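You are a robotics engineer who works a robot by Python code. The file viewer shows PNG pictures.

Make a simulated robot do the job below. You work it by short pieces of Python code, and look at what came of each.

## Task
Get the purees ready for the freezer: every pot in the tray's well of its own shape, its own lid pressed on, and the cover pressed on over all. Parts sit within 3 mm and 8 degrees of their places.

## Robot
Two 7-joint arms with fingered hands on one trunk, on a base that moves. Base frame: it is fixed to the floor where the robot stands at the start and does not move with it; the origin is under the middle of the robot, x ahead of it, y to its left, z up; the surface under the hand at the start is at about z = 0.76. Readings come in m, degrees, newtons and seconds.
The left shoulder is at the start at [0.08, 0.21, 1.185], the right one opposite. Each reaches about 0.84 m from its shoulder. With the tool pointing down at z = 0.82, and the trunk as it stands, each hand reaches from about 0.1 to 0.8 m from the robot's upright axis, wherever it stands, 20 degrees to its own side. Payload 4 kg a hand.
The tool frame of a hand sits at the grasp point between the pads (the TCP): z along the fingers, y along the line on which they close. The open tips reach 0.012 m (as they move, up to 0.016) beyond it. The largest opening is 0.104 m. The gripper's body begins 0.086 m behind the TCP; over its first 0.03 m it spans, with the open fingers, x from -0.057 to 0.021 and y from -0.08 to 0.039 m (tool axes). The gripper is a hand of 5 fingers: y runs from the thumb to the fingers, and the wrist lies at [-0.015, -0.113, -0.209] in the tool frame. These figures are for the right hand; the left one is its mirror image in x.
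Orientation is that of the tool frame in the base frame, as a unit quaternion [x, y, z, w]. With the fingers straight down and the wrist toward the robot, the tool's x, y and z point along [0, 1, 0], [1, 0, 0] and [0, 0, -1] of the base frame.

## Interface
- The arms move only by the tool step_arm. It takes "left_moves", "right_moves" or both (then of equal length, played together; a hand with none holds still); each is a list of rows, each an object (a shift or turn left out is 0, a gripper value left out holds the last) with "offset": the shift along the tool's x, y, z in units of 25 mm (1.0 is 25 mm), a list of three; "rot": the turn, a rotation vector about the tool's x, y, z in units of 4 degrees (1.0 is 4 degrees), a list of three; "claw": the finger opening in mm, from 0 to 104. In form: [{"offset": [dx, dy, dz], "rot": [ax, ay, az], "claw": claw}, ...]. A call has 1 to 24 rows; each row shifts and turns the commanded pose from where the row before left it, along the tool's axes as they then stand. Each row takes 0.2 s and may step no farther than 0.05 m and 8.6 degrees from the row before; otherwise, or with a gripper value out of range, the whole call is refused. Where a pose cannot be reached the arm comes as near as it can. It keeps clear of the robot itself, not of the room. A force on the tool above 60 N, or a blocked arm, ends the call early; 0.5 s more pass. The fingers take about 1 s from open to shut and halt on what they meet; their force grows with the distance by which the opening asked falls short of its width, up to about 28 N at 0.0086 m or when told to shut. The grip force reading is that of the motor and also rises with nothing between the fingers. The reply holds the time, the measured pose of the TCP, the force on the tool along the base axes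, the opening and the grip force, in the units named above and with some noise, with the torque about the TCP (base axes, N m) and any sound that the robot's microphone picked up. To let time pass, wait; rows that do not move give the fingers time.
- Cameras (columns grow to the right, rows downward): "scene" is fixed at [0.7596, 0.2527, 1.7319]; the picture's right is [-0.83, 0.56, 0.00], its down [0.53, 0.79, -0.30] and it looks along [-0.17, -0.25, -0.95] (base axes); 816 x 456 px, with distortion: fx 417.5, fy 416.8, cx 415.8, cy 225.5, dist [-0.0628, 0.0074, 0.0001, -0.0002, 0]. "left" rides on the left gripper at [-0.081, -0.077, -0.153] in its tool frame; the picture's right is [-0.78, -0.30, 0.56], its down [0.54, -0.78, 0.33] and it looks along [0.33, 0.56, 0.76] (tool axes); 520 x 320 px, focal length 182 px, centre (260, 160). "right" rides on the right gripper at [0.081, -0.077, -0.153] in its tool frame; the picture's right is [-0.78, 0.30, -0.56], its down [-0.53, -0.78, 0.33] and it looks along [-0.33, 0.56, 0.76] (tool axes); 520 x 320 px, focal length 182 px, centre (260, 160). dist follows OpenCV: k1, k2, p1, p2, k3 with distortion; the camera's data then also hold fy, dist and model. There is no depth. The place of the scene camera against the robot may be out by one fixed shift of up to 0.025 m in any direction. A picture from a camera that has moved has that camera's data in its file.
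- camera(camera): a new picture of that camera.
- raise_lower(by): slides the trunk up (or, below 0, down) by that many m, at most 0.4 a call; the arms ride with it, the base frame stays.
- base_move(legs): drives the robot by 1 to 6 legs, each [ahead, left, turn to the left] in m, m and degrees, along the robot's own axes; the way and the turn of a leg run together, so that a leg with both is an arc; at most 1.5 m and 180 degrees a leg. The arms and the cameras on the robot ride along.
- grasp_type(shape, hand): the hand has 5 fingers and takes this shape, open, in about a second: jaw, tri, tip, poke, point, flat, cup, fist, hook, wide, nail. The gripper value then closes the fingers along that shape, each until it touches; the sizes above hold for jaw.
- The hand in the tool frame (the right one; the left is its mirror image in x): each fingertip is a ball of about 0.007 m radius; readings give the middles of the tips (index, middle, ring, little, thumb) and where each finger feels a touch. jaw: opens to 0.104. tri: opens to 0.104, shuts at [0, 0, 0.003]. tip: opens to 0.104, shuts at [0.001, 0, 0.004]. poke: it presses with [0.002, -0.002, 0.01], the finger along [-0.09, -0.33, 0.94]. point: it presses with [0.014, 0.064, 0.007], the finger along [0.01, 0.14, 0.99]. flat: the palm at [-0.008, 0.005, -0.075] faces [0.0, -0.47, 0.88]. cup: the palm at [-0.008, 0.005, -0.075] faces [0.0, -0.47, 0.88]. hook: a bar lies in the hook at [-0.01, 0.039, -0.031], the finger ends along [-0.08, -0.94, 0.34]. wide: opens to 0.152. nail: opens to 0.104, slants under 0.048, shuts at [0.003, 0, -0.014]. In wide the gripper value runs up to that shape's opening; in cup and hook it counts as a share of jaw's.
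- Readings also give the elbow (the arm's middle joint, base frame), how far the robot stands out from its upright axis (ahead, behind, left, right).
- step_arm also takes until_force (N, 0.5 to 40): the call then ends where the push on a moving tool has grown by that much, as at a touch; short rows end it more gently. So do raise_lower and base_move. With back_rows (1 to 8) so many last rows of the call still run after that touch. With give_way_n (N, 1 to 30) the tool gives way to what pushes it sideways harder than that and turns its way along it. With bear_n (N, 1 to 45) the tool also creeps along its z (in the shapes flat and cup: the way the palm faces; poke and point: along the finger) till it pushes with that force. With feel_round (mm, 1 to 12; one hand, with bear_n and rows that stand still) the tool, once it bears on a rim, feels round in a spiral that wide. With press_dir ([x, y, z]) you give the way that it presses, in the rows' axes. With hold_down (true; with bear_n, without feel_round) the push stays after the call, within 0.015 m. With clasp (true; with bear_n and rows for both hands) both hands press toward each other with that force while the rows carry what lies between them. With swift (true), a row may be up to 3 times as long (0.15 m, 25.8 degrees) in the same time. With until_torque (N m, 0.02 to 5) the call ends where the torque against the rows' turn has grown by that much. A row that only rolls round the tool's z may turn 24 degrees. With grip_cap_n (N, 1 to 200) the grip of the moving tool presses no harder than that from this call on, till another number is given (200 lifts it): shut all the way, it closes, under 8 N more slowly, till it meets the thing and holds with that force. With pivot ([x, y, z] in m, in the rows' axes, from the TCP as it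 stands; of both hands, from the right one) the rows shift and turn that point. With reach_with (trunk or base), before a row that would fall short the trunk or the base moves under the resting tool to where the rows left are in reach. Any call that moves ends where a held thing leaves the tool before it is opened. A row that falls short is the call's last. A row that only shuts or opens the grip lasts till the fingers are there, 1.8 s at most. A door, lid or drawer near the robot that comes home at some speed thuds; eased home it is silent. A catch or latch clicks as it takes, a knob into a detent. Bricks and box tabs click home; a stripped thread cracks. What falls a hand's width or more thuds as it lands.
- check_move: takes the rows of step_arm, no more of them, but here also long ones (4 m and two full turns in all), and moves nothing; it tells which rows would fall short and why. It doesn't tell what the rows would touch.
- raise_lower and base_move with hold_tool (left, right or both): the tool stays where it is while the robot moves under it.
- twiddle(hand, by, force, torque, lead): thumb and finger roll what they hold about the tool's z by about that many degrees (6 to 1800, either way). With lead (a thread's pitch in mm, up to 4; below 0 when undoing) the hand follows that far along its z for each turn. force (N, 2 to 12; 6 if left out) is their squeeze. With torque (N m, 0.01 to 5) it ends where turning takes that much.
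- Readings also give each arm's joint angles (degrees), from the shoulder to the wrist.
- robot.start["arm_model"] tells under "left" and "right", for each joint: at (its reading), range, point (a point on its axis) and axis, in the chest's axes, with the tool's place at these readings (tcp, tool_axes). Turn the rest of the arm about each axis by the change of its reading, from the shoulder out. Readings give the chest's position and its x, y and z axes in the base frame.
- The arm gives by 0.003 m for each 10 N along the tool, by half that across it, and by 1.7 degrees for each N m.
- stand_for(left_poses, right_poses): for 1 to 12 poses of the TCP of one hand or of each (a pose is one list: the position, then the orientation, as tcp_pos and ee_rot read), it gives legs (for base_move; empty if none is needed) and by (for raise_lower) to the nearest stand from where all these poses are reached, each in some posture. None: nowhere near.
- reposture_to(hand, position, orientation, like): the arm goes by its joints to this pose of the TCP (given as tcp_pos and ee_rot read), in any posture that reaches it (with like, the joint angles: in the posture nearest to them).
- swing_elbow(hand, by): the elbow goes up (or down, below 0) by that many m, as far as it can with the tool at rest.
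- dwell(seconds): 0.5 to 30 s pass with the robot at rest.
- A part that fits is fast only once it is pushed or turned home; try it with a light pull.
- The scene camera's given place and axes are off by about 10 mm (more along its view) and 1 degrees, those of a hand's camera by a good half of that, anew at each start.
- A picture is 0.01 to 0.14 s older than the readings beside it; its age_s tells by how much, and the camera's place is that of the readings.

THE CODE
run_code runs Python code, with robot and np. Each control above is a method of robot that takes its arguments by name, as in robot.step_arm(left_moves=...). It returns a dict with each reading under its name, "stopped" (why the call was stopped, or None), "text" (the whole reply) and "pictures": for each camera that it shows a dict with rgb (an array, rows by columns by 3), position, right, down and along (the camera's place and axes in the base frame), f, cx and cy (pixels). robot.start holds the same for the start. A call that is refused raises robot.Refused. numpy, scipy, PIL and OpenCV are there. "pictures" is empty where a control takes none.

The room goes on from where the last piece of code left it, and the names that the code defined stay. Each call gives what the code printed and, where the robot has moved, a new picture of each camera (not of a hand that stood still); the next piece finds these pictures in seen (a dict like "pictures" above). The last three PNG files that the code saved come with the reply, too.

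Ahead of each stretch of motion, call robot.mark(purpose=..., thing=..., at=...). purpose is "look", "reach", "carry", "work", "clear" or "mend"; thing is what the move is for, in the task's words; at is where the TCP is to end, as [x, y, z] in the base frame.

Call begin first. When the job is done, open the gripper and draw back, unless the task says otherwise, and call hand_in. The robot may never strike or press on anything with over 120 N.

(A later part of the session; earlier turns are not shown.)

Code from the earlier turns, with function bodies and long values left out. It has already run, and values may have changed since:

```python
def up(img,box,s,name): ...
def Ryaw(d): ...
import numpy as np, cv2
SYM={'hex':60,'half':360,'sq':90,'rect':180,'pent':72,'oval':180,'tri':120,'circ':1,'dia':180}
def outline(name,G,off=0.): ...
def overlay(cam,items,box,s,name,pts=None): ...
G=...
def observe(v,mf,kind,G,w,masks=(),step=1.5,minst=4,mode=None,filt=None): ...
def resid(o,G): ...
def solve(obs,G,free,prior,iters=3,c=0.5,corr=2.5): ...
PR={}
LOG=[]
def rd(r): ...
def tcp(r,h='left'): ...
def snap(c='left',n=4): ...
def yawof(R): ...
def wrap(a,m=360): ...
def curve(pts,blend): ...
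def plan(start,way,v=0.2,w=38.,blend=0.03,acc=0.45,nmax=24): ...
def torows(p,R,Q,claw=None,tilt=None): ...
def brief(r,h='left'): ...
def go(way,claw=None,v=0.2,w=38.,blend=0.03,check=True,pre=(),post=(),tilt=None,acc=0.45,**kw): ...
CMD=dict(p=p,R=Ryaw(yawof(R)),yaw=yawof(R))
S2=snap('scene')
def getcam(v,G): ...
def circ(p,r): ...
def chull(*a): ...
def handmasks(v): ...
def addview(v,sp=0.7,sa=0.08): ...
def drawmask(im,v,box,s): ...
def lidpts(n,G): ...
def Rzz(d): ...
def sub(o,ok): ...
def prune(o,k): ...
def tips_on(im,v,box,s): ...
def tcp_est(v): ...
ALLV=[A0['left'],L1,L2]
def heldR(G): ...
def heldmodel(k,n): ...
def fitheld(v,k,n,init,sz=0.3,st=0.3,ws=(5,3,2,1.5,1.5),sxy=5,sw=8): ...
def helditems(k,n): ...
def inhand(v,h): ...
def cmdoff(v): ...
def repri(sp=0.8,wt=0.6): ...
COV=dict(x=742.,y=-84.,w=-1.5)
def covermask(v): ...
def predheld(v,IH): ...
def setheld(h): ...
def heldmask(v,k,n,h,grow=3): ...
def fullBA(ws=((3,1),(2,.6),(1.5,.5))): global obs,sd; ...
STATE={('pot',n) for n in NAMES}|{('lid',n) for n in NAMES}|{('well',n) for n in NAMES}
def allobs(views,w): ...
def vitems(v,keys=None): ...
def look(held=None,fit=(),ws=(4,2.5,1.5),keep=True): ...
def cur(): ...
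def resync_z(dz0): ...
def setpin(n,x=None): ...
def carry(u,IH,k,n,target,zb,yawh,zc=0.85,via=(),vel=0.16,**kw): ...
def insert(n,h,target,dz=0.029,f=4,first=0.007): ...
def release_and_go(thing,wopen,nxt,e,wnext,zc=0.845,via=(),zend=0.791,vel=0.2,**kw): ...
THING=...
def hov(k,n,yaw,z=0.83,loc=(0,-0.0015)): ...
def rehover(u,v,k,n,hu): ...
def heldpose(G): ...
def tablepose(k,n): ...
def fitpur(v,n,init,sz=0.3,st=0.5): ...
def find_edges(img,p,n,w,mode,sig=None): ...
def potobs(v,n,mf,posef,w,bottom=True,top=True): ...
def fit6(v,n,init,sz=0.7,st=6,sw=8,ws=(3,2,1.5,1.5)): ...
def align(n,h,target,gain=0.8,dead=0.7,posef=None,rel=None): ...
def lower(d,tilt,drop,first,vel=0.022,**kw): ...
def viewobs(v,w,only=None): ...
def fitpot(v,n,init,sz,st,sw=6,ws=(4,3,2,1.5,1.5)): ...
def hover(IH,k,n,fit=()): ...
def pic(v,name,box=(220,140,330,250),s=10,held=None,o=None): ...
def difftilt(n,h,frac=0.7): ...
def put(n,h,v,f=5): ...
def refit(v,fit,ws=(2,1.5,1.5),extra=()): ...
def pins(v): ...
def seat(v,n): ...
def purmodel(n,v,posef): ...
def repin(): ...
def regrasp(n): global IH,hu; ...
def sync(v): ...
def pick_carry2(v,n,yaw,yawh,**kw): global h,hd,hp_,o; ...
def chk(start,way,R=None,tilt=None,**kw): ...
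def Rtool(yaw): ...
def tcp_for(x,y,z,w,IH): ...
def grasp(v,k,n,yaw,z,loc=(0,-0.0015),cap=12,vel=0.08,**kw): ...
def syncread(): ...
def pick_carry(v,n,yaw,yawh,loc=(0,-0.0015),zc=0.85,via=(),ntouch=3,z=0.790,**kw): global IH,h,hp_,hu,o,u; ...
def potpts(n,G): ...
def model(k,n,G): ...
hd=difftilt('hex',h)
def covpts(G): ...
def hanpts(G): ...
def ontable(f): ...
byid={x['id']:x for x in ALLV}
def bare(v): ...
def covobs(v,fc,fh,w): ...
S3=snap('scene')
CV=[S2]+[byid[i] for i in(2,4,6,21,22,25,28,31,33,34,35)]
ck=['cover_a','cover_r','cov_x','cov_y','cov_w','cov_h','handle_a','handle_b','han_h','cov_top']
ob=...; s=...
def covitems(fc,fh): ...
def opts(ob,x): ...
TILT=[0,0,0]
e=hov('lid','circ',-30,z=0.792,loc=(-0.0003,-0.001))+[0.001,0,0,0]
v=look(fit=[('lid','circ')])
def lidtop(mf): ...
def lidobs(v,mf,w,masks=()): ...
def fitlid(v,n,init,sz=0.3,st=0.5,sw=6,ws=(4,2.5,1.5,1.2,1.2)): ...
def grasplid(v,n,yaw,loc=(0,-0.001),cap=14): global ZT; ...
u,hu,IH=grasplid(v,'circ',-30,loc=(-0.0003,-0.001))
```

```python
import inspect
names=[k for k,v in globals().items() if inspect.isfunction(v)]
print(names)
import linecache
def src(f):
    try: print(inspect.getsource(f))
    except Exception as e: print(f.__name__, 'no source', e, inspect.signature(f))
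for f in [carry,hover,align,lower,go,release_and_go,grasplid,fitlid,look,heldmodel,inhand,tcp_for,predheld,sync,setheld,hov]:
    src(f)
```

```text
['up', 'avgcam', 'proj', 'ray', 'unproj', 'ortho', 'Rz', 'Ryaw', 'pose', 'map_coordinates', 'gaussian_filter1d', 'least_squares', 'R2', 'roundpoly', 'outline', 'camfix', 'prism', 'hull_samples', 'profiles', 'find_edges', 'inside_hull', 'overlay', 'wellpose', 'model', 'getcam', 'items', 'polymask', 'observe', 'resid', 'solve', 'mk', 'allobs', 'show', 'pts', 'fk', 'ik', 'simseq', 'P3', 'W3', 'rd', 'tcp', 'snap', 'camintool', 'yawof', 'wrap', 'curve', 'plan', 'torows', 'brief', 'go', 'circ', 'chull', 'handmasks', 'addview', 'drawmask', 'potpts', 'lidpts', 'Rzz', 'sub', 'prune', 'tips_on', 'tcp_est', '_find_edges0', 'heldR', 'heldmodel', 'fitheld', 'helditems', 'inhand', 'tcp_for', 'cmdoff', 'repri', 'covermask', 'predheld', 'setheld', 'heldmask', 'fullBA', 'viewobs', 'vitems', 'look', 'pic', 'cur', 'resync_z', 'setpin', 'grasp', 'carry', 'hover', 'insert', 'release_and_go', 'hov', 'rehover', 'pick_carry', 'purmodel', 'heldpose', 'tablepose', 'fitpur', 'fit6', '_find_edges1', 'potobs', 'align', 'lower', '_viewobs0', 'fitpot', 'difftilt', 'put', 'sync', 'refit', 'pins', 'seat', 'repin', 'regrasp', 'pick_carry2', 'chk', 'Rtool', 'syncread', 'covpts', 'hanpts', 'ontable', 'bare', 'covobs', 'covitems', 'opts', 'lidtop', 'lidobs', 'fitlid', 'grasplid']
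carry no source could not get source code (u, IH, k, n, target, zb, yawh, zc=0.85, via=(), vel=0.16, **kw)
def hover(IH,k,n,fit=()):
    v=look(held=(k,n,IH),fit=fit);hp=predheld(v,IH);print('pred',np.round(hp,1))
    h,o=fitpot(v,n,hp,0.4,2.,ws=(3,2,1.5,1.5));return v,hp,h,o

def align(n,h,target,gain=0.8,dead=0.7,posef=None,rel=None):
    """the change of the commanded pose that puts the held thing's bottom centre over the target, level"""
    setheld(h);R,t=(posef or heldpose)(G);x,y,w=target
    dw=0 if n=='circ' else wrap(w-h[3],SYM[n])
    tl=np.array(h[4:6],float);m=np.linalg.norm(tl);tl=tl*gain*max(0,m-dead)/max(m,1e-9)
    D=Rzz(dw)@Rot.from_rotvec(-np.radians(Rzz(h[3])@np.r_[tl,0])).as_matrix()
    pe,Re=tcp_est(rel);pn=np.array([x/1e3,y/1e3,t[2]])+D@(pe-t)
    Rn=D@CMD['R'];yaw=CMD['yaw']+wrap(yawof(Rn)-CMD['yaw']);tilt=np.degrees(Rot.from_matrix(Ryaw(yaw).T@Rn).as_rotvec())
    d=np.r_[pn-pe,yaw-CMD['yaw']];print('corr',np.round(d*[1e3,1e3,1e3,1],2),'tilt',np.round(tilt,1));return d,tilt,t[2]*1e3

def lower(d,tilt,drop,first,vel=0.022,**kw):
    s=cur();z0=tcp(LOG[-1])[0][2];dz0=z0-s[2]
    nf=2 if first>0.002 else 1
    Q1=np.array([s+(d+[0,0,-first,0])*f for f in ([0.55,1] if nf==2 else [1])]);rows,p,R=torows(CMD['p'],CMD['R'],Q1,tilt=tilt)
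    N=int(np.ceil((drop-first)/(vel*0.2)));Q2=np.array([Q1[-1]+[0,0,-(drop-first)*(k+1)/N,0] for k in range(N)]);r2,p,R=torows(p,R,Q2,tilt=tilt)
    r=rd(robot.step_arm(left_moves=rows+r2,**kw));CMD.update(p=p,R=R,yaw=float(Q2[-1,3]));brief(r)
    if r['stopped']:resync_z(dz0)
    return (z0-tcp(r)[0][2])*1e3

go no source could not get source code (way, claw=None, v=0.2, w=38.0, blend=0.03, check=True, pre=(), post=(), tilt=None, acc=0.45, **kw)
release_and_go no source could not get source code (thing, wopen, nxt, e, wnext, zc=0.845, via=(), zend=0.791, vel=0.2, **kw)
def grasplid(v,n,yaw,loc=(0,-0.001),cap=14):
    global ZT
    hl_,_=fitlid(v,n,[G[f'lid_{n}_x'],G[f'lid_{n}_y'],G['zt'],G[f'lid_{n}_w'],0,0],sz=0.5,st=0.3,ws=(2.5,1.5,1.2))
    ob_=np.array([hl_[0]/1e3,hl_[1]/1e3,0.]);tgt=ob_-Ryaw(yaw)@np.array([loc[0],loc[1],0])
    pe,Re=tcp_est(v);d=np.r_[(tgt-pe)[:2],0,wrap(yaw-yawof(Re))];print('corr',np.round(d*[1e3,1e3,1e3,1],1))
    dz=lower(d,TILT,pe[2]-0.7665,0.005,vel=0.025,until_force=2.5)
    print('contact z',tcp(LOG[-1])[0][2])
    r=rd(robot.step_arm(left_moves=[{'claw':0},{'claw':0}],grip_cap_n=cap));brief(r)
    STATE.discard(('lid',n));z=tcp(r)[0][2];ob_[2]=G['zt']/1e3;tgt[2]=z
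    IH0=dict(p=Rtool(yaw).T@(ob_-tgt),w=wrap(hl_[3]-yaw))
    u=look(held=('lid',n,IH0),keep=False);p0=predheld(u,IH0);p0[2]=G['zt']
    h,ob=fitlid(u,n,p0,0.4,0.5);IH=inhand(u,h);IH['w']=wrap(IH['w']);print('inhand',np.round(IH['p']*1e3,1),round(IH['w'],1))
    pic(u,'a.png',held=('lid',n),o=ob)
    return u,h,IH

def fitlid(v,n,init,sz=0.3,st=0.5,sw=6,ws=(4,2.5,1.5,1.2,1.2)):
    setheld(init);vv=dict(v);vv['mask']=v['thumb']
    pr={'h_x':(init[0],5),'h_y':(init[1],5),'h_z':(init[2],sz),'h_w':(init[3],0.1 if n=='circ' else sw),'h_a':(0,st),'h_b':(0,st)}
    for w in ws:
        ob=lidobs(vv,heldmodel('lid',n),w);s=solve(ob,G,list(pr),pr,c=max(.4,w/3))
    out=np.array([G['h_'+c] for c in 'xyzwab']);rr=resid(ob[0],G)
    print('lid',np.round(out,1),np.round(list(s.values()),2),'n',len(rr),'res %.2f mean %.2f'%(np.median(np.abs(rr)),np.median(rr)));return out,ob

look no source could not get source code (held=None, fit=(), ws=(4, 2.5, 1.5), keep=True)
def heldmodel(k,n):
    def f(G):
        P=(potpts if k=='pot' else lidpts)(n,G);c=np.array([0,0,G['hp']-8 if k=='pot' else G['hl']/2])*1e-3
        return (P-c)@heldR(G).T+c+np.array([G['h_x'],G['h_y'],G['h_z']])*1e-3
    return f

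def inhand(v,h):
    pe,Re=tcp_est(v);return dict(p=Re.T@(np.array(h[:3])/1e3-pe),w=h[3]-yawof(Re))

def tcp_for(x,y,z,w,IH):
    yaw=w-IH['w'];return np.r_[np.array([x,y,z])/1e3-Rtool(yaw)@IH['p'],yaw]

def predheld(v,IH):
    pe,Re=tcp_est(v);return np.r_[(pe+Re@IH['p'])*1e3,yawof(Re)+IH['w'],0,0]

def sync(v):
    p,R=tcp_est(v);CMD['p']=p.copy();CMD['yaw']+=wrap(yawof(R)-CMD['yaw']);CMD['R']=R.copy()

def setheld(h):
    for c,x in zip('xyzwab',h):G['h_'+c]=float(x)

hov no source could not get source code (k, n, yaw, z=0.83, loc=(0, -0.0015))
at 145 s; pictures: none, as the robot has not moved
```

```python
import dis
print({k:round(float(x),2) for k,x in G.items() if not k.startswith('c')})
print([k for k in G if k.startswith('c')][:80])
print(STATE, THING, SYM, IH, hu, CMD)
from PIL import Image
s_=robot.camera(camera='scene');Image.fromarray(s_['pictures']['scene']['rgb']).resize((1632,912),Image.LANCZOS).save('s.png')
l_=robot.camera(camera='left');Image.fromarray(l_['pictures']['left']['rgb']).resize((1560,960),Image.LANCZOS).save('l.png')
print(LOG[-1]['text'])
```

```text
ell_circ_u': 0.07, 'well_circ_v': 0.02, 'well_dia_u': 0.04, 'well_dia_v': -0.01, 'scene0': 7.53, 'scene1': 7.74, 'scene2': -6.04, 'scene3': 0.14, 'scene4': -0.9, 'scene5': -0.4, 'bias_scene_pot': -0.02, 'bias_scene_lid': 0.03, 'bias_scene_well': 0.1, 'left0': -0.75, 'left1': 2.23, 'left2': -1.96, 'left3': -0.18, 'left4': 0.33, 'left5': -0.24, 'bias_left_pot': -0.13, 'bias_left_lid': 0.22, 'bias_left_well': -0.02, 'right0': 3.89, 'right1': 2.32, 'right2': -1.03, 'right3': -0.89, 'right4': 0.1, 'right5': 0.34, 'bias_right_pot': -0.12, 'bias_right_lid': 0.13, 'bias_right_well': 0.14, 'pp': -0.5, 'v0_0': 0.22, 'v0_1': -0.22, 'v0_2': 1.21, 'v0_3': 0.04, 'v0_4': -0.02, 'v0_5': 0.03, 'v1_0': 0.31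, 'v1_1': 0.4, 'v1_2': 0.11, 'v1_3': 0.03, 'v1_4': 0.06, 'v1_5': 0.04, 'v2_0': 1.21, 'v2_1': -0.3, 'v2_2': 1.42, 'v2_3': -0.02, 'v2_4': -0.04, 'v2_5': 0.02, 'tp': -0.25, 'v3_0': -1.29, 'v3_1': 0.2, 'v3_2': -0.03, 'v3_3': 0.01, 'v3_4': -0.03, 'v3_5': -0.05, 'h_x': 745.77, 'h_y': 281.29, 'h_z': 761.12, 'h_w': -0.06, 'h_a': 0.12, 'h_b': -0.01, 'v4_0': -1.98, 'v4_1': 0.96, 'v4_2': 0.71, 'v4_3': -0.06, 'v4_4': 0.05, 'v4_5': 0.0, 'v5_0': 0.57, 'v5_1': -1.26, 'v5_2': 0.48, 'v5_3': 0.0, 'v5_4': 0.0, 'v5_5': 0.0, 'zf': 5.79, 'pin_rect_x': 472.97, 'pin_rect_y': 11.95, 'pin_rect_w': -1.56, 'v6_0': -0.31, 'v6_1': 0.15, 'v6_2': -0.6, 'v6_3': 0.03, 'v6_4': -0.03, 'v6_5': 0.0, 'v7_0': 0.02, 'v7_1': -0.62, 'v7_2': -0.02, 'v7_3': 0.0, 'v7_4': 0.0, 'v7_5': 0.0, 'v8_0': -0.65, 'v8_1': 1.75, 'v8_2': -0.38, 'v8_3': 0.02, 'v8_4': 0.03, 'v8_5': 0.02, 'pin_sq_x': 539.32, 'pin_sq_y': -134.17, 'pin_sq_w': -2.8, 'v9_0': -0.54, 'v9_1': -0.31, 'v9_2': -0.23, 'v9_3': -0.0, 'v9_4': -0.01, 'v9_5': 0.05, 'v10_0': -0.98, 'v10_1': 0.18, 'v10_2': -0.04, 'v10_3': -0.0, 'v10_4': 0.0, 'v10_5': 0.0, 'v11_0': 0.56, 'v11_1': 1.2, 'v11_2': 0.66, 'v11_3': -0.02, 'v11_4': -0.03, 'v11_5': 0.02, 'v12_0': 0.58, 'v12_1': 0.82, 'v12_2': 0.02, 'v12_3': 0.0, 'v12_4': -0.0, 'v12_5': -0.0, 'wall': 2.2, 'pd': 2.5, 'v13_0': -0.42, 'v13_1': -0.28, 'v13_2': 0.28, 'v13_3': -0.0, 'v13_4': -0.0, 'v13_5': -0.0, 'v14_0': -0.09, 'v14_1': -0.2, 'v14_2': 0.8, 'v14_3': -0.01, 'v14_4': -0.01, 'v14_5': -0.04, 'v15_0': 0.96, 'v15_1': -0.76, 'v15_2': 0.62, 'v15_3': -0.01, 'v15_4': 0.01, 'v15_5': -0.03, 'pin_oval_x': 467.6, 'pin_oval_y': -131.1, 'pin_oval_w': 0.43, 'v16_0': -0.75, 'v16_1': -0.14, 'v16_2': -0.89, 'v16_3': -0.0, 'v16_4': 0.05, 'v16_5': -0.02, 'v17_0': 0.81, 'v17_1': 0.06, 'v17_2': -0.68, 'v17_3': 0.0, 'v17_4': 0.0, 'v17_5': 0.0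, 'v18_0': -1.19, 'v18_1': 0.14, 'v18_2': -0.53, 'v18_3': -0.03, 'v18_4': -0.05, 'v18_5': 0.01, 'pin_dia_x': 395.96, 'pin_dia_y': -128.43, 'pin_dia_w': -2.2, 'v19_0': -0.26, 'v19_1': -0.1, 'v19_2': 0.38, 'v19_3': -0.0, 'v19_4': -0.02, 'v19_5': 0.01, 'v20_0': -0.5, 'v20_1': 0.22, 'v20_2': -0.97, 'v20_3': -0.0, 'v20_4': -0.0, 'v20_5': 0.0, 'v21_0': 1.32, 'v21_1': 0.03, 'v21_2': 0.57, 'v21_3': -0.02, 'v21_4': -0.06, 'v21_5': -0.05, 'wall_oval': 1.7, 'pd_oval': 2.85, 'wall_half': 1.73, 'pd_half': 1.98, 'wall_hex': 2.21, 'pd_hex': 1.86, 'wall_dia': 1.72, 'pd_dia': 0.55, 'pin_pent_x': 470.03, 'pin_pent_y': -58.92, 'pin_pent_w': -1.59, 'v22_0': -0.07, 'v22_1': -0.5, 'v22_2': -0.29, 'v22_3': 0.04, 'v22_4': -0.0, 'v22_5': -0.01, 'v23_0': -0.45, 'v23_1': 0.17, 'v23_2': -0.35, 'v23_3': -0.0, 'v23_4': 0.0, 'v23_5': -0.0, 'v24_0': -0.69, 'v24_1': -0.74, 'v24_2': 1.47, 'v24_3': 0.04, 'v24_4': -0.0, 'v24_5': -0.07, 'pin_circ_x': 398.75, 'pin_circ_y': -56.59, 'pin_circ_w': -2.2, 'v25_0': -0.47, 'v25_1': 0.61, 'v25_2': -0.65, 'v25_3': -0.03, 'v25_4': 0.01, 'v25_5': 0.02, 'v26_0': -0.6, 'v26_1': 0.14, 'v26_2': -0.35, 'v26_3': -0.0, 'v26_4': 0.0, 'v26_5': 0.0, 'v27_0': 0.18, 'v27_1': 0.61, 'v27_2': -0.68, 'v27_3': 0.02, 'v27_4': 0.04, 'v27_5': 0.01, 'pin_tri_x': 401.53, 'pin_tri_y': 15.3, 'pin_tri_w': -2.2, 'v28_0': 0.15, 'v28_1': 0.31, 'v28_2': -1.07, 'v28_3': -0.02, 'v28_4': 0.03, 'v28_5': -0.0, 'v29_0': 0.33, 'v29_1': -0.06, 'v29_2': 0.69, 'v29_3': -0.0, 'v29_4': -0.0, 'v29_5': 0.0, 'v30_0': 0.29, 'v30_1': -0.07, 'v30_2': 0.73, 'v30_3': -0.0, 'v30_4': 0.0, 'v30_5': 0.0, 'v31_0': 0.3, 'v31_1': -0.59, 'v31_2': -0.83, 'v31_3': 0.0, 'v31_4': 0.03, 'v31_5': 0.04, 'v32_0': 0.01, 'v32_1': -0.56, 'v32_2': -0.35, 'v32_3': 0.01, 'v32_4': -0.0, 'v32_5': 0.02, 'pin_half_x': 544.12, 'pin_half_y': -61.92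, 'pin_half_w': -1.79, 'v33_0': 0.61, 'v33_1': -0.55, 'v33_2': -0.66, 'v33_3': -0.01, 'v33_4': 0.04, 'v33_5': -0.01, 'v34_0': 1.94, 'v34_1': -0.26, 'v34_2': -0.8, 'v34_3': 0.0, 'v34_4': 0.0, 'v34_5': -0.0, 'v35_0': 0.67, 'v35_1': -0.47, 'v35_2': 0.28, 'v35_3': -0.01, 'v35_4': -0.02, 'v35_5': -0.01, 'grow_hex': 0.0, 'grow_half': 0.0, 'grow_sq': -0.67, 'grow_rect': 0.29, 'grow_pent': 0.16, 'grow_oval': 0.0, 'grow_tri': -0.58, 'grow_circ': 0.31, 'grow_dia': 0.0, 'pin_hex_x': 545.07, 'pin_hex_y': 9.71, 'pin_hex_w': -2.2, 'handle_a': 7.45, 'handle_b': 28.91, 'handle_r': 2.5, 'han_h': 21.21, 'v36_0': -1.22, 'v36_1': -0.11, 'v36_2': 0.51, 'v36_3': -0.02, 'v36_4': -0.0, 'v36_5': 0.0, 'v37_0': 0.63, 'v37_1': 0.43, 'v37_2': 0.27, 'v37_3': -0.02, 'v37_4': 0.01, 'v37_5': 0.0}
['circ_a', 'cover_a', 'cover_r', 'cov_x', 'cov_y', 'cov_w', 'cov_h', 'cov_top']
{('pin', 'oval'), ('lid', 'oval'), ('pin', 'sq'), ('pin', 'dia'), ('pin', 'hex'), ('lid', 'sq'), ('lid', 'hex'), ('lid', 'dia'), ('lid', 'pent'), ('pin', 'pent'), ('pin', 'circ'), ('pin', 'half'), ('lid', 'half'), ('lid', 'rect'), ('pin', 'tri'), ('lid', 'tri'), ('pin', 'rect')} {'hex': 'hexagonal', 'half': 'half-round', 'sq': 'square', 'rect': 'rectangular', 'pent': 'pentagonal', 'oval': 'oval', 'tri': 'triangular', 'circ': 'round', 'dia': 'diamond'} {'hex': 60, 'half': 360, 'sq': 90, 'rect': 180, 'pent': 72, 'oval': 180, 'tri': 120, 'circ': 1, 'dia': 180} {'p': array([ 0.00066216, -0.00010689,  0.0113771 ]), 'w': np.float64(30.000320248186767)} [745.77040164 281.28537236 761.11897374  -0.06187523   0.11547118  -0.00656046] {'p': array([0.74517278, 0.28113725, 0.77206372]), 'R': array([[ 0.5      ,  0.8660254,  0.       ],
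       [ 0.8660254, -0.5      ,  0.       ],
       [ 0.       ,  0.       , -1.       ]]), 'yaw': -30.0, 'chk': {'stopped': None, 'text': 'every row is in reach\nleft fingertips at the last pose, as now bent (base frame): [[0.77, 0.259, 0.787], [0.78, 0.274, 0.787], [0.753, 0.308, 0.846], [0.758, 0.319, 0.853], [0.718, 0.299, 0.788]]', 'every row is in reach': '', 'left fingertips at the last pose, as now bent (base frame)': [[0.77, 0.259, 0.787], [0.78, 0.274, 0.787], [0.753, 0.308, 0.846], [0.758, 0.319, 0.853], [0.718, 0.299, 0.788]], 'pictures': {}}}
t: 145.3
left_tcp_pos: [0.7455, 0.2803, 0.7725]
left_ee_rot: [0.866, 0.5, -0.003, 0.002]
left_force: [0.2, 0.2, 0.1]
left_mean force: [0.17, -0.12, 0.24]
left_torque: [-0.02, 0.01, 0.02]
left_gripper_width: 0.0441
left_gripper_force: 14.1
left_shape: tri
left_fingertips: [[-0.0092, 0.0289, 0.0042], [0.0096, 0.0291, 0.0036], [0.0246, -0.008, -0.0605], [0.036, -0.0074, -0.0673], [0.0005, -0.0312, 0.0029]]
left_touch: [[-0.0072, 0.0243, 0.0045], [0.0085, 0.0247, 0.0044], -, -, [0.0008, -0.0261, 0.0031]]
left_joint angles: [70.7, 16.6, -12.9, 87.4, 32.9, -80.5, -51.1]
left_elbow: [0.3876, 0.246, 0.8903]
right_tcp_pos: [0.461, -0.4359, 0.9889]
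right_ee_rot: [0.887, 0.461, 0.0, -0.001]
right_force: [-0.1, 0.1, 0.1]
right_mean force: [-0.15, 0.05, 0.05]
right_torque: [0.03, 0.02, 0.01]
right_gripper_width: 0.1036
right_gripper_force: 0.0
right_shape: jaw
right_fingertips: [[0.0066, 0.058, 0.0023], [-0.0103, 0.0594, 0.0036], [-0.0285, 0.0586, 0.0002], [-0.0432, 0.0571, -0.0188], [-0.0007, -0.0599, 0.0021]]
right_joint angles: [8.2, 42.4, -1.0, 99.5, 5.2, -105.0, -4.2]
right_elbow: [0.2306, -0.2702, 0.9528]
left joints allow a turn about the tool's z of: [150.0, -220.0]
trunk travel left (down, up): [-0.561, 0.279]
robot x, y, heading: [0.1508, 0.0791, -35.3]
stands out: [0.626, 0.27, 0.575, 0.303]
chest position: [0.1523, 0.0752, 1.1842]
chest axes: [[0.8182, -0.575, -0.0022], [0.575, 0.8182, -0.0006], [0.0021, -0.0008, 1.0]]
at 145 s; pictures: s.png, l.png
```

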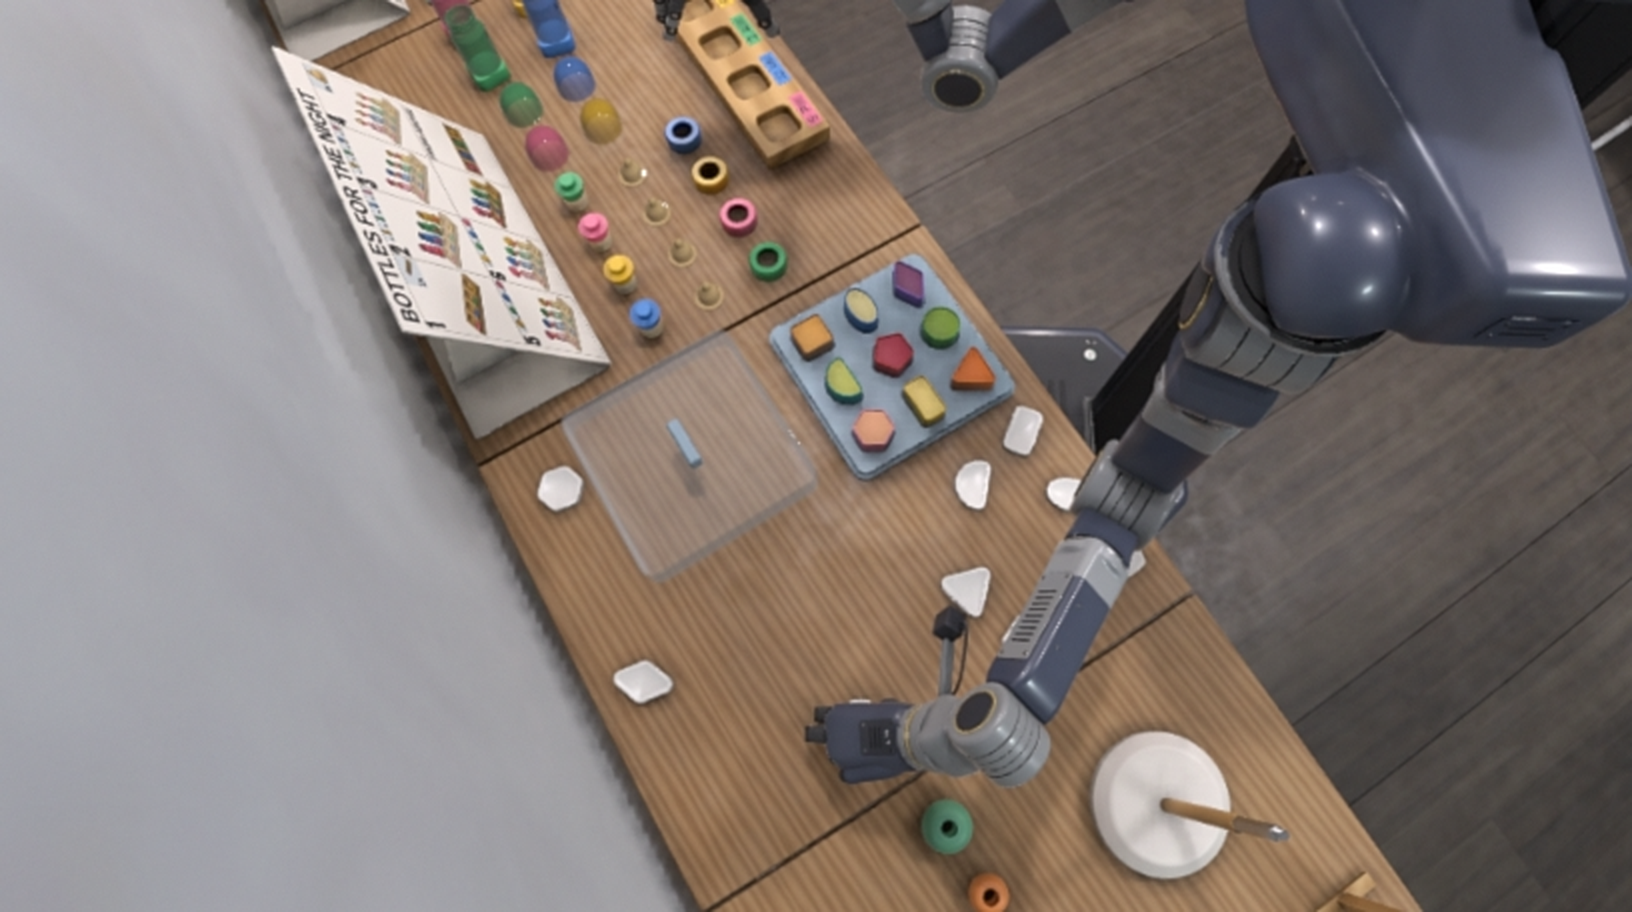

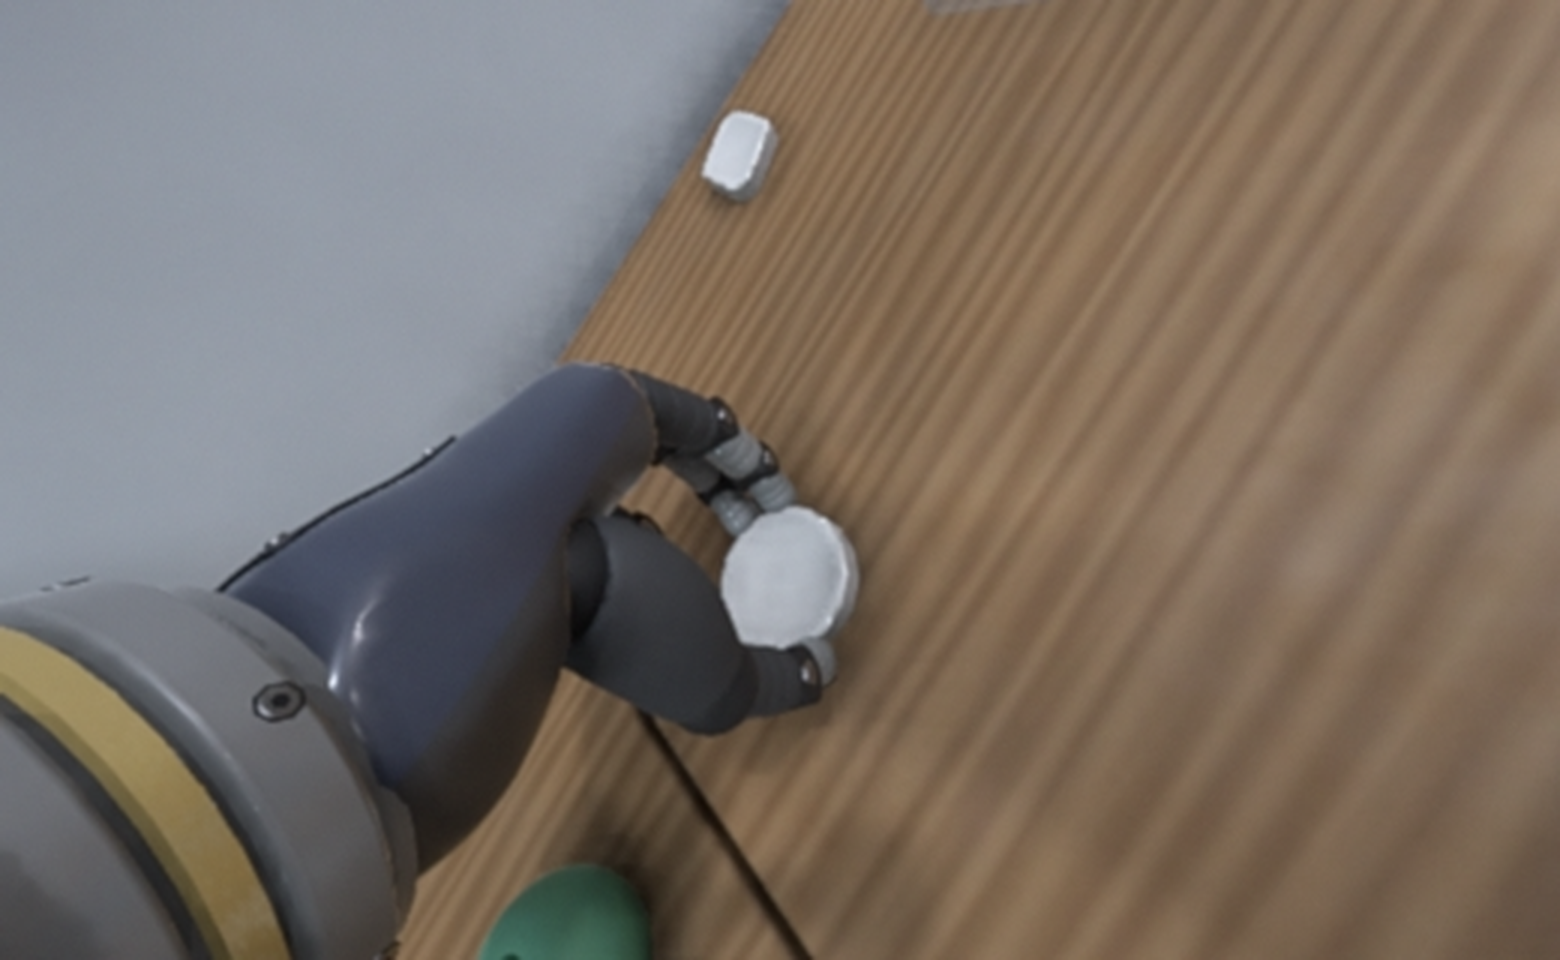

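```python
def lidpose(G):
    R=heldR(G);c=np.array([0,0,G['hl']/2])*1e-3;return R,c-R@c+np.array([G['h_x'],G['h_y'],G['h_z']])*1e-3
G['zl']=35.;PR['zl']=(35.,0.3)
def pinpose(n): return np.array([G[f'pin_{n}_{c}'] for c in 'xyw'])
def hoverl(IH,n):
    v=look(held=('lid',n,IH));refit(v,pins(v),extra=())
    hp=predheld(v,IH);print('pred',np.round(hp,1))
    h,o=fitlid(v,n,hp,0.4,1.5,sw=3,ws=(3,2,1.5,1.2,1.2));print('pot ',np.round(pinpose(n),1));return v,hp,h,o
def carryl(u,IH,n,yawh,zb=811,zc=0.842,via=(),vel=0.18,**kw):
    sync(u);x,y,w=pinpose(n)
    w=yawh+IH['w'] if n=='circ' else yawh+IH['w']+wrap(w-(yawh+IH['w']),SYM[n])
    e=tcp_for(x,y,zb,w,IH);s=cur();print('to',np.round(e,4))
    robot.mark(purpose='carry',thing=THING[n]+' lid',at=[float(a) for a in e[:3]])
    way=[s+[0,0,0.025,0]]+[list(a) for a in via]+[[e[0],e[1],e[2]+0.014,e[3]],e]
    if not via:
        a=s+0.25*(e-s);b=s+0.8*(e-s);way=[way[0],[a[0],a[1],zc,a[3]],[b[0],b[1],zc+0.003,b[3]]]+way[1:]
    r=go(way,v=vel,blend=0.025,tilt=TILT,**kw)
    return hoverl(IH,n)
v,hp,h,o=carryl(u,IH,'circ',-47)
pic(v,'a.png',box=(200,110,380,260),s=7,held=('lid','circ'),o=o)
up(v['rgb'],(200,110,380,260),7,'b.png')
```

```text
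to [  0.3983  -0.0571   0.8224 -47.    ]
t 150.7 tcp [399.1 -57.  820. ] yaw -46.9 tilt [ 0.04 -0.11] F [0.1, -0.2, -0.1] T [-0.02, 0.03, 0.01] w 0.0441 gf 14.2 stopped None
  tips [[-9.2, 28.9, 4.2], [9.6, 29.1, 3.6], [0.5, -31.2, 2.9]] q [13.8, -33.8, -49.2, 128.0, -33.5, -66.7, 12.9] elbow [0.1765, 0.2786, 0.9443] chest z 1.1854
  > left_touch: [[-0.0077, 0.0236, 0.0045], [0.0078, 0.0256, 0.0034], -, -, [0.0017, -0.0265, 0.003]]
  > left joints allow a turn about the tool's z of: [110.0, -20.0]
  reading-cmd [ 0.8  0.1 -2.4] rows 17
view 38 [ 1.57  0.72 -2.62  0.03  0.02 -0.03] sd [0.29 0.31 0.31] tcp_est [397.6 -57.  819.7]
  res {'pin_oval': (41, 0.33), 'pin_sq': (10, 0.35), 'pin_dia': (109, 0.14), 'lid_half': (19, 0.18), 'pin_tri': (50, 0.61), 'pin_rect': (24, 0.36)}
view [ 1.09  0.5  -1.79 -0.02  0.05 -0.05] {'pin_oval': (43, 0.15), 'pin_sq': (10, 0.27), 'pin_dia': (110, 0.12), 'lid_half': (19, 0.35), 'pin_tri': (55, 0.36), 'pin_rect': (24, 0.51)}
  pin oval [ 467.4 -131.1   -1.4] vs well [-0.3 -0.   0.8] sd [0.42 0.46 1.25]
  pin sq [ 539.6 -133.7   -2.4] vs well [ 0.   0.3 -0.2] sd [0.7  0.54 1.45]
  pin dia [ 396.7 -128.3   -3.8] vs well [ 0.7  0.1 -1.5] sd [0.35 0.37 0.44]
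  pin hex [545.1   9.7  -2.2] vs well [0. 0. 0.] sd [0.8 0.8 1.5]
  pin pent [470.5 -59.4  -2.2] vs well [0. 0. 0.] sd [0.7 0.7 1.5]
  pin circ [398.8 -56.6  -2.2] vs well [0. 0. 0.] sd [0.7 0.7 0.1]
  pin half [543.9 -62.2  -2.2] vs well [0. 0. 0.] sd [0.7 0.7 1.5]
  pin tri [401.2  15.1  -3.3] vs well [-0.3 -0.2 -1.1] sd [0.47 0.43 0.98]
  pin rect [473.1  12.6  -2.1] vs well [-0.1  0.1  0.1] sd [0.56 0.5  1.41]
pred [398.8 -56.6 808.  -16.9   0.    0. ]
lid [399.2 -56.5 808.  -16.9   1.    0. ] [0.34 0.21 0.4  0.1  1.09 0.66] n 72 res 0.19 mean 0.00
pot  [398.8 -56.6  -2.2]
at 151 s; pictures: scene, left, a.png, b.png
```

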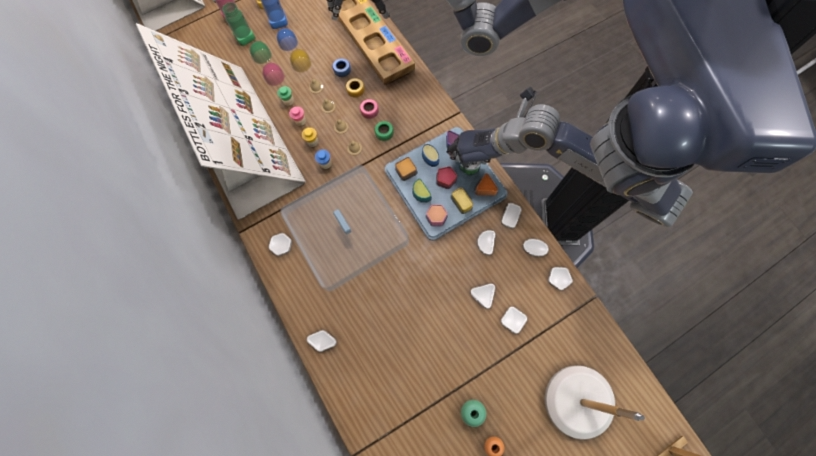

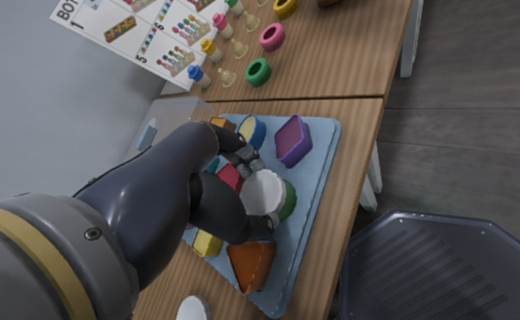

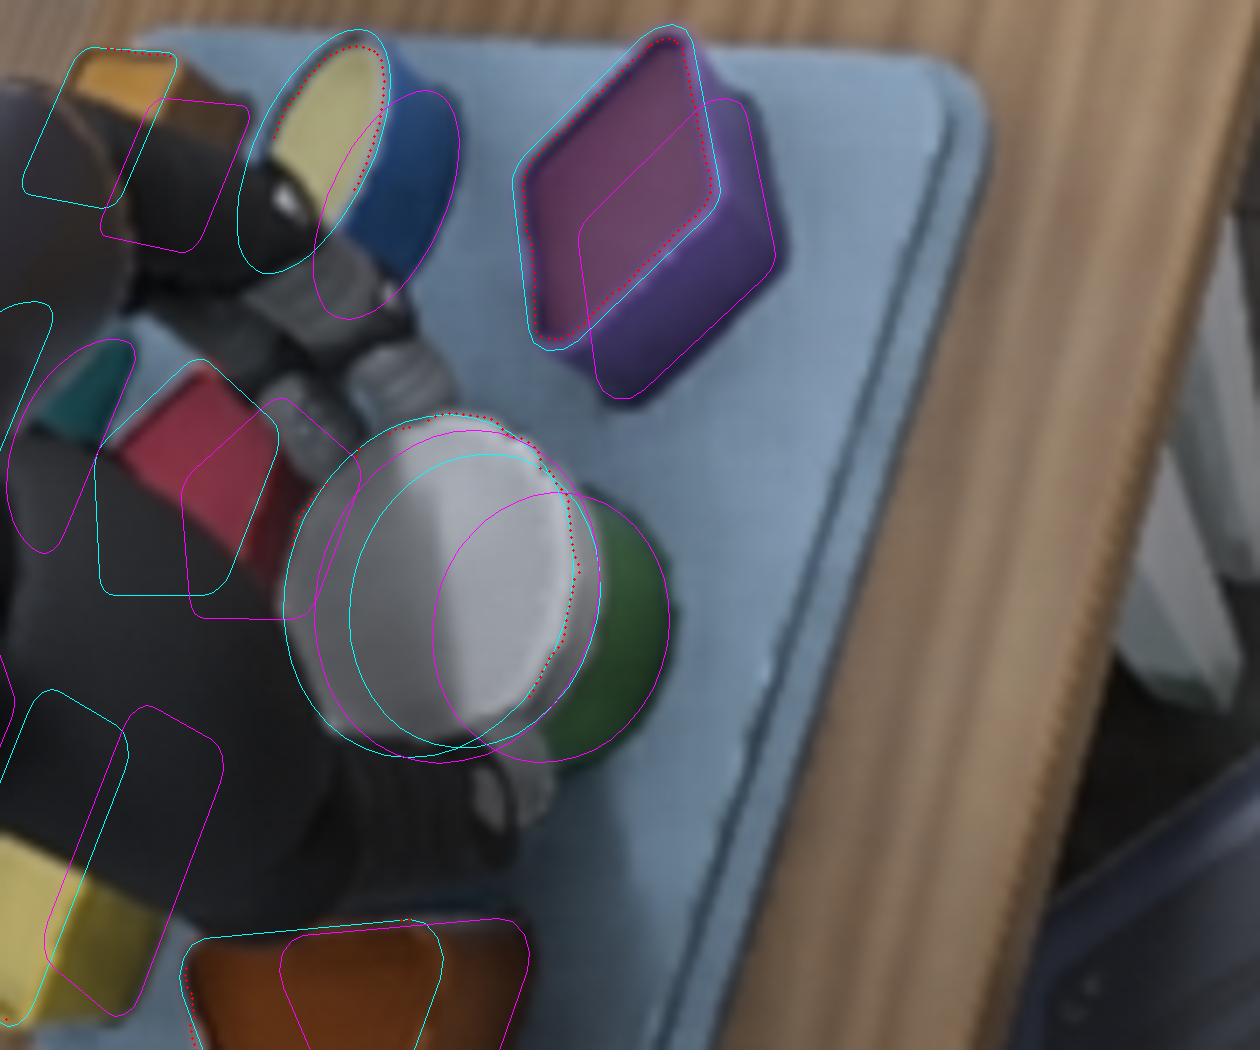

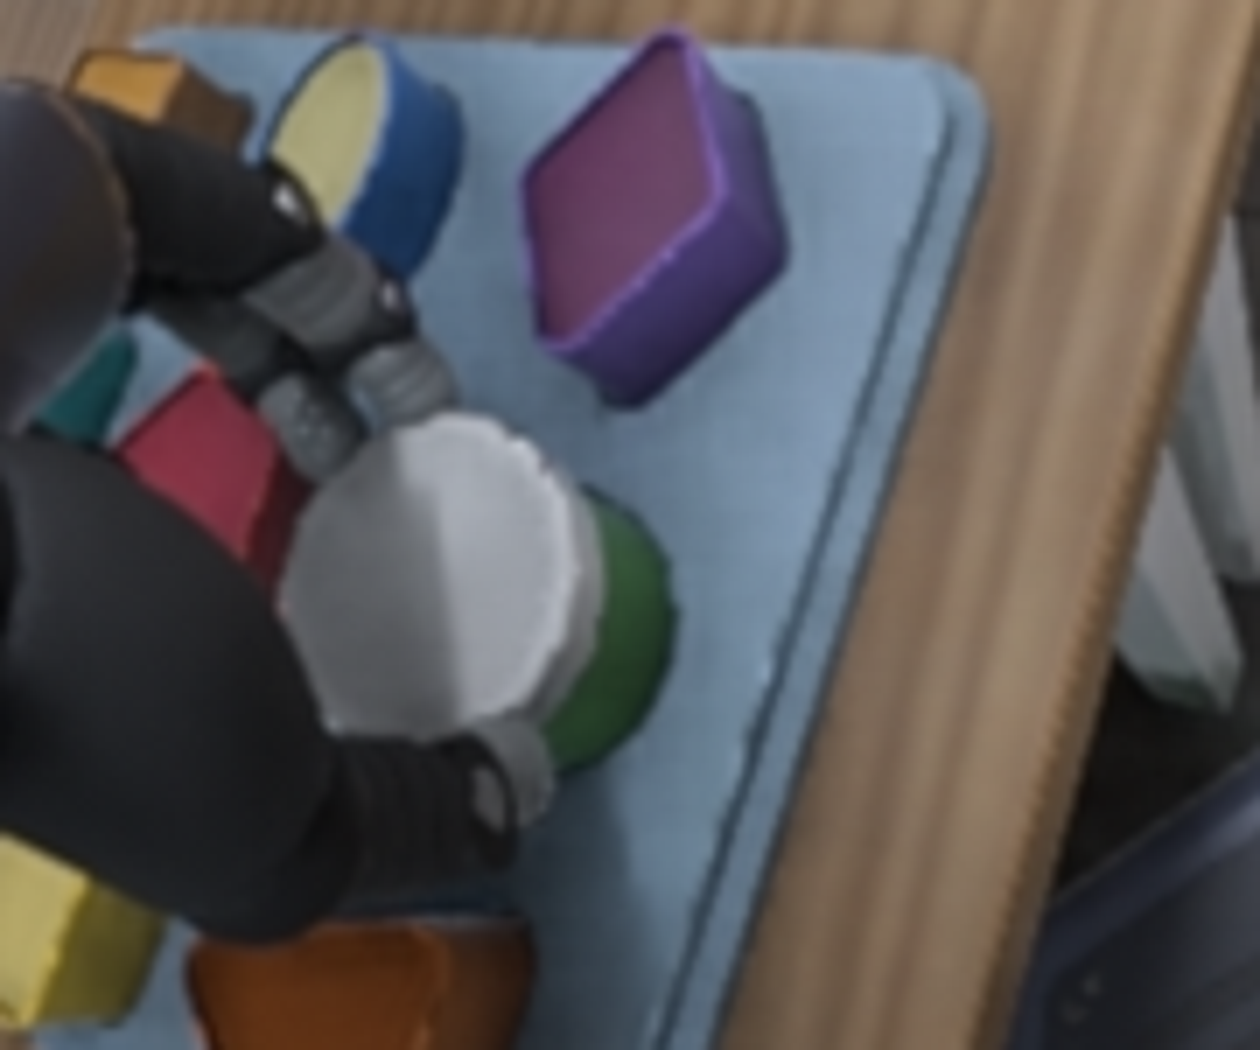

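```python
robot.mark(purpose='carry',thing='round lid',at=[0.398,-0.057,0.808])
d,tilt,zb=align('circ',h,pinpose('circ'),gain=0.8,dead=0.8,posef=lidpose,rel=v)
dz=lower(d,tilt,(zb-793)/1e3,0.002,vel=0.015,until_force=5,give_way_n=1.5)
print('dropped',dz,'lid bottom',zb-dz)
print(LOG[-1]['text'][:700])
v2=look(held=('lid','circ',IH),keep=False);hp=predheld(v2,IH);print(np.round(hp,1));h2,o=fitlid(v2,'circ',hp,1.,2.,ws=(3,2,1.5,1.2))
pic(v2,'a.png',box=(220,140,330,250),s=10,held=('lid','circ'),o=o)
```

```text
corr [-0.43 -0.13  0.    0.  ] tilt [-0.1 -0.1  0. ]
t 152.0 tcp [397.2 -56.2 813.7] yaw -46.9 tilt [0.17 0.19] F [-1.8, -0.1, 2.3] T [-0.01, 0.07, 0.01] w 0.0445 gf 13.7 stopped stopped in row 5 (left hand): the force on the tool changed by as much as was asked; the commanded pose now lies on the row's line, as far along as the tool got
  tips [[-9.2, 28.9, 4.2], [8.6, 29.7, 4.0], [0.5, -31.2, 2.9]] q [13.6, -33.9, -48.7, 127.0, -33.6, -65.9, 13.2] elbow [0.1785, 0.2804, 0.9443] chest z 1.1853
  > left_touch: [[-0.008, 0.0242, 0.0052], [0.0084, 0.0252, 0.0039], -, -, [0.0006, -0.0258, 0.0037]]
  > left joints allow a turn about the tool's z of: [110.0, -20.0]
  > stopped in row 5 (left hand): the force on the tool changed by as much as was asked; the commanded pose now lies on the row's line, as far along as the tool got
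dropped 6.299999999999972 lid bottom 801.69950489347
t: 152.0
left_tcp_pos: [0.3972, -0.0562, 0.8137]
left_ee_rot: [0.93, 0.367, 0.001, -0.002]
left_force: [-1.8, -0.1, 2.3]
left_torque: [-0.01, 0.07, 0.01]
left_gripper_width: 0.0445
left_gripper_force: 13.7
left_shape: tri
left_fingertips: [[-0.0092, 0.0289, 0.0042], [0.0086, 0.0297, 0.004], [0.0248, -0.0036, -0.066], [0.0381, -0.0058, -0.07], [0.0005, -0.0312, 0.0029]]
left_touch: [[-0.008, 0.0242, 0.0052], [0.0084, 0.0252, 0.0039], -, -, [0.0006, -0.0258, 0.0037]]
left_joint angles: [13.6, -33.9, -48.7, 127.0, -33.6, -65.9, 13.2]
left_elbow: [0.1785, 0.2804, 0.9443]
right_tcp_pos: [0.4599, -0.4378, 0.9877]
right_ee_rot: [0.887, 0.461, 0.0, -0.002]
right_force: [0.4, -0.9, 0.0]
right_torque:
view 39 [ 0.82 -0.85  0.2   0.03  0.05  0.01] sd [0.27 0.3  0.29] tcp_est [398.3 -57.2 813.8]
  res {'pin_oval': (42, 0.09), 'pin_sq': (10, 0.23), 'pin_dia': (112, 0.15), 'lid_half': (18, 0.15), 'pin_tri': (53, 0.28), 'pin_rect': (22, 0.6)}
[398.7 -56.6 802.4 -16.9   0.    0. ]
lid [399.4 -56.6 802.3 -16.9  -0.3   2.1] [0.7  0.26 0.96 0.1  1.31 0.75] n 74 res 0.18 mean 0.03
at 152 s; pictures: scene, left, a.png
```

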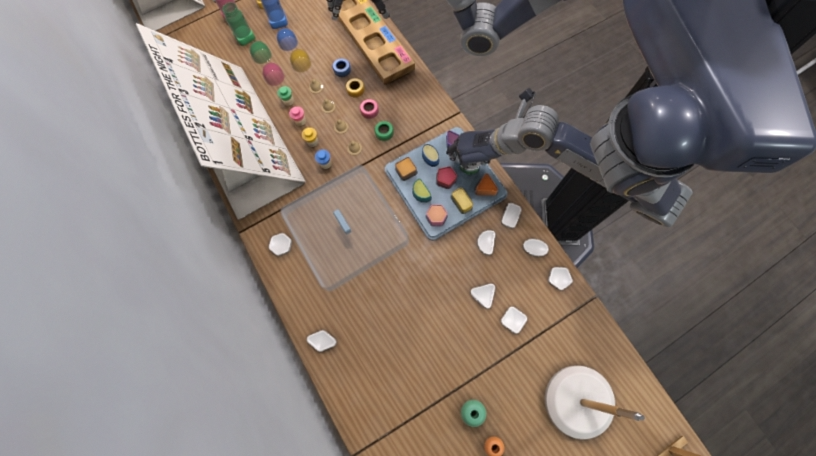

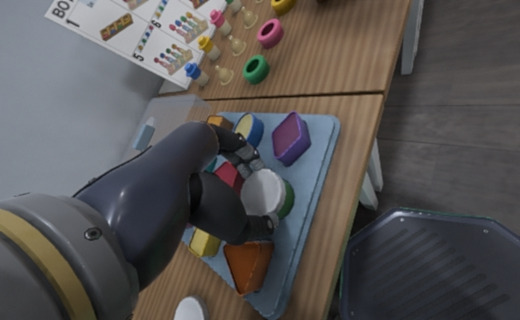

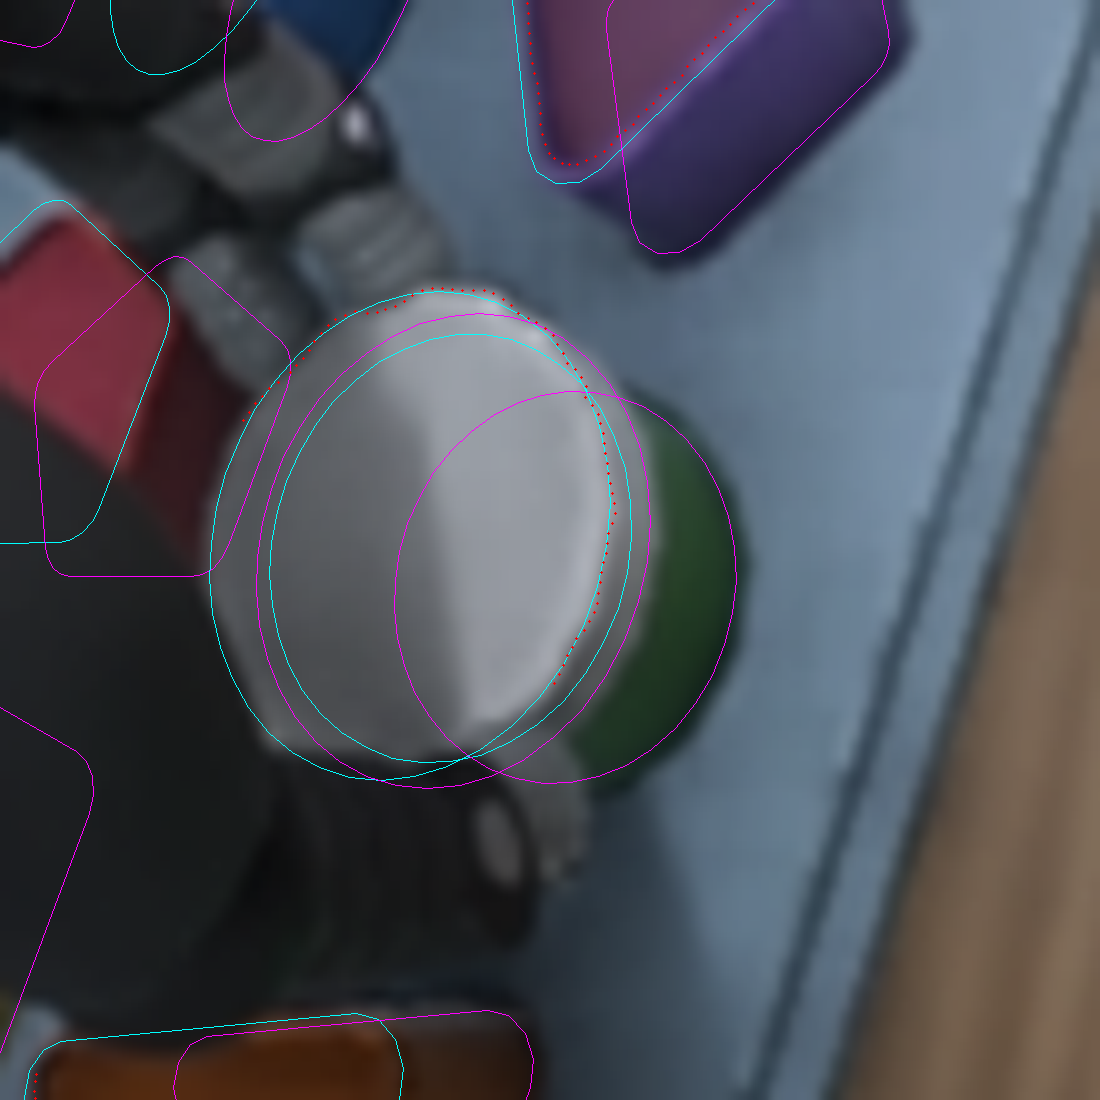

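```python
robot.mark(purpose='work',thing='round lid',at=[0.397,-0.057,0.807])
z0=tcp(LOG[-1])[0][2]
dz=lower(np.array([-0.001,0,0,0]),TILT,0.010,0.0005,vel=0.012,until_force=8,give_way_n=1.2)
print('dropped',dz)
print(LOG[-1]['text'][:500]);print([l for l in LOG[-1]['text'].split('\n') if 'sound' in l or 'click' in l])
v2=look(held=('lid','circ',IH),keep=False);hp=predheld(v2,IH);print(np.round(hp,1));h2,o=fitlid(v2,'circ',hp,1.5,3.,ws=(3,2,1.5,1.2))
pic(v2,'a.png',box=(220,140,330,250),s=10,held=('lid','circ'),o=o)
```

```text
t 153.3 tcp [397.  -58.5 812.8] yaw -46.9 tilt [0.13 0.3 ] F [0.2, 0.0, 2.2] T [-0.02, -0.02, -0.01] w 0.0445 gf 13.8 stopped stopped in row 5 (left hand): the force on the tool changed by as much as was asked; the commanded pose now lies on the row's line, as far along as the tool got
  tips [[-9.2, 28.9, 4.2], [8.6, 29.7, 4.0], [0.5, -31.2, 2.9]] q [13.6, -33.9, -48.8, 126.8, -33.9, -65.8, 13.5] elbow [0.1785, 0.2804, 0.9443] chest z 1.1852
  > left_touch: [[-0.009, 0.0241, 0.0036], [0.0074, 0.025, 0.0036], -, -, [0.0007, -0.0259, 0.0024]]
  > left joints allow a turn about the tool's z of: [110.0, -20.0]
  > stopped in row 5 (left hand): the force on the tool changed by as much as was asked; the commanded pose now lies on the row's line, as far along as the tool got
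dropped 0.9000000000000119
t: 153.3
left_tcp_pos: [0.397, -0.0585, 0.8128]
left_ee_rot: [0.93, 0.367, 0.002, -0.002]
left_force: [0.2, 0.0, 2.2]
left_torque: [-0.02, -0.02, -0.01]
left_gripper_width: 0.0445
left_gripper_force: 13.8
left_shape: tri
left_fingertips: [[-0.0092, 0.0289, 0.0042], [0.0086, 0.0297, 0.004], [0.0248, -0.0036, -0.066], [0.0381, -0.0058, -0.07], [0.0005, -0.0312, 0.0029]]
left_touch: [[-0.009, 0.0241, 0.0036], [0.0074, 0.025, 0.0036], -, -, [0.0007, -0.0259, 0.0024]]
left_joint angles: [13.6, -33.9,
[]
view 40 [ 0.81 -0.27  0.2  -0.01  0.01  0.09] sd [0.27 0.29 0.29] tcp_est [397.7 -57.8 813. ]
  res {'pin_oval': (41, 0.15), 'pin_sq': (10, 0.29), 'pin_dia': (112, 0.13), 'lid_half': (19, 0.11), 'pin_tri': (56, 0.32), 'pin_rect': (26, 0.66)}
[398.1 -57.2 801.6 -16.9   0.    0. ]
lid [399.3 -56.8 801.6 -16.9   0.1   2.7] [1.01 0.31 1.42 0.1  1.49 0.86] n 74 res 0.21 mean 0.01
at 153 s; pictures: scene, a.png
```

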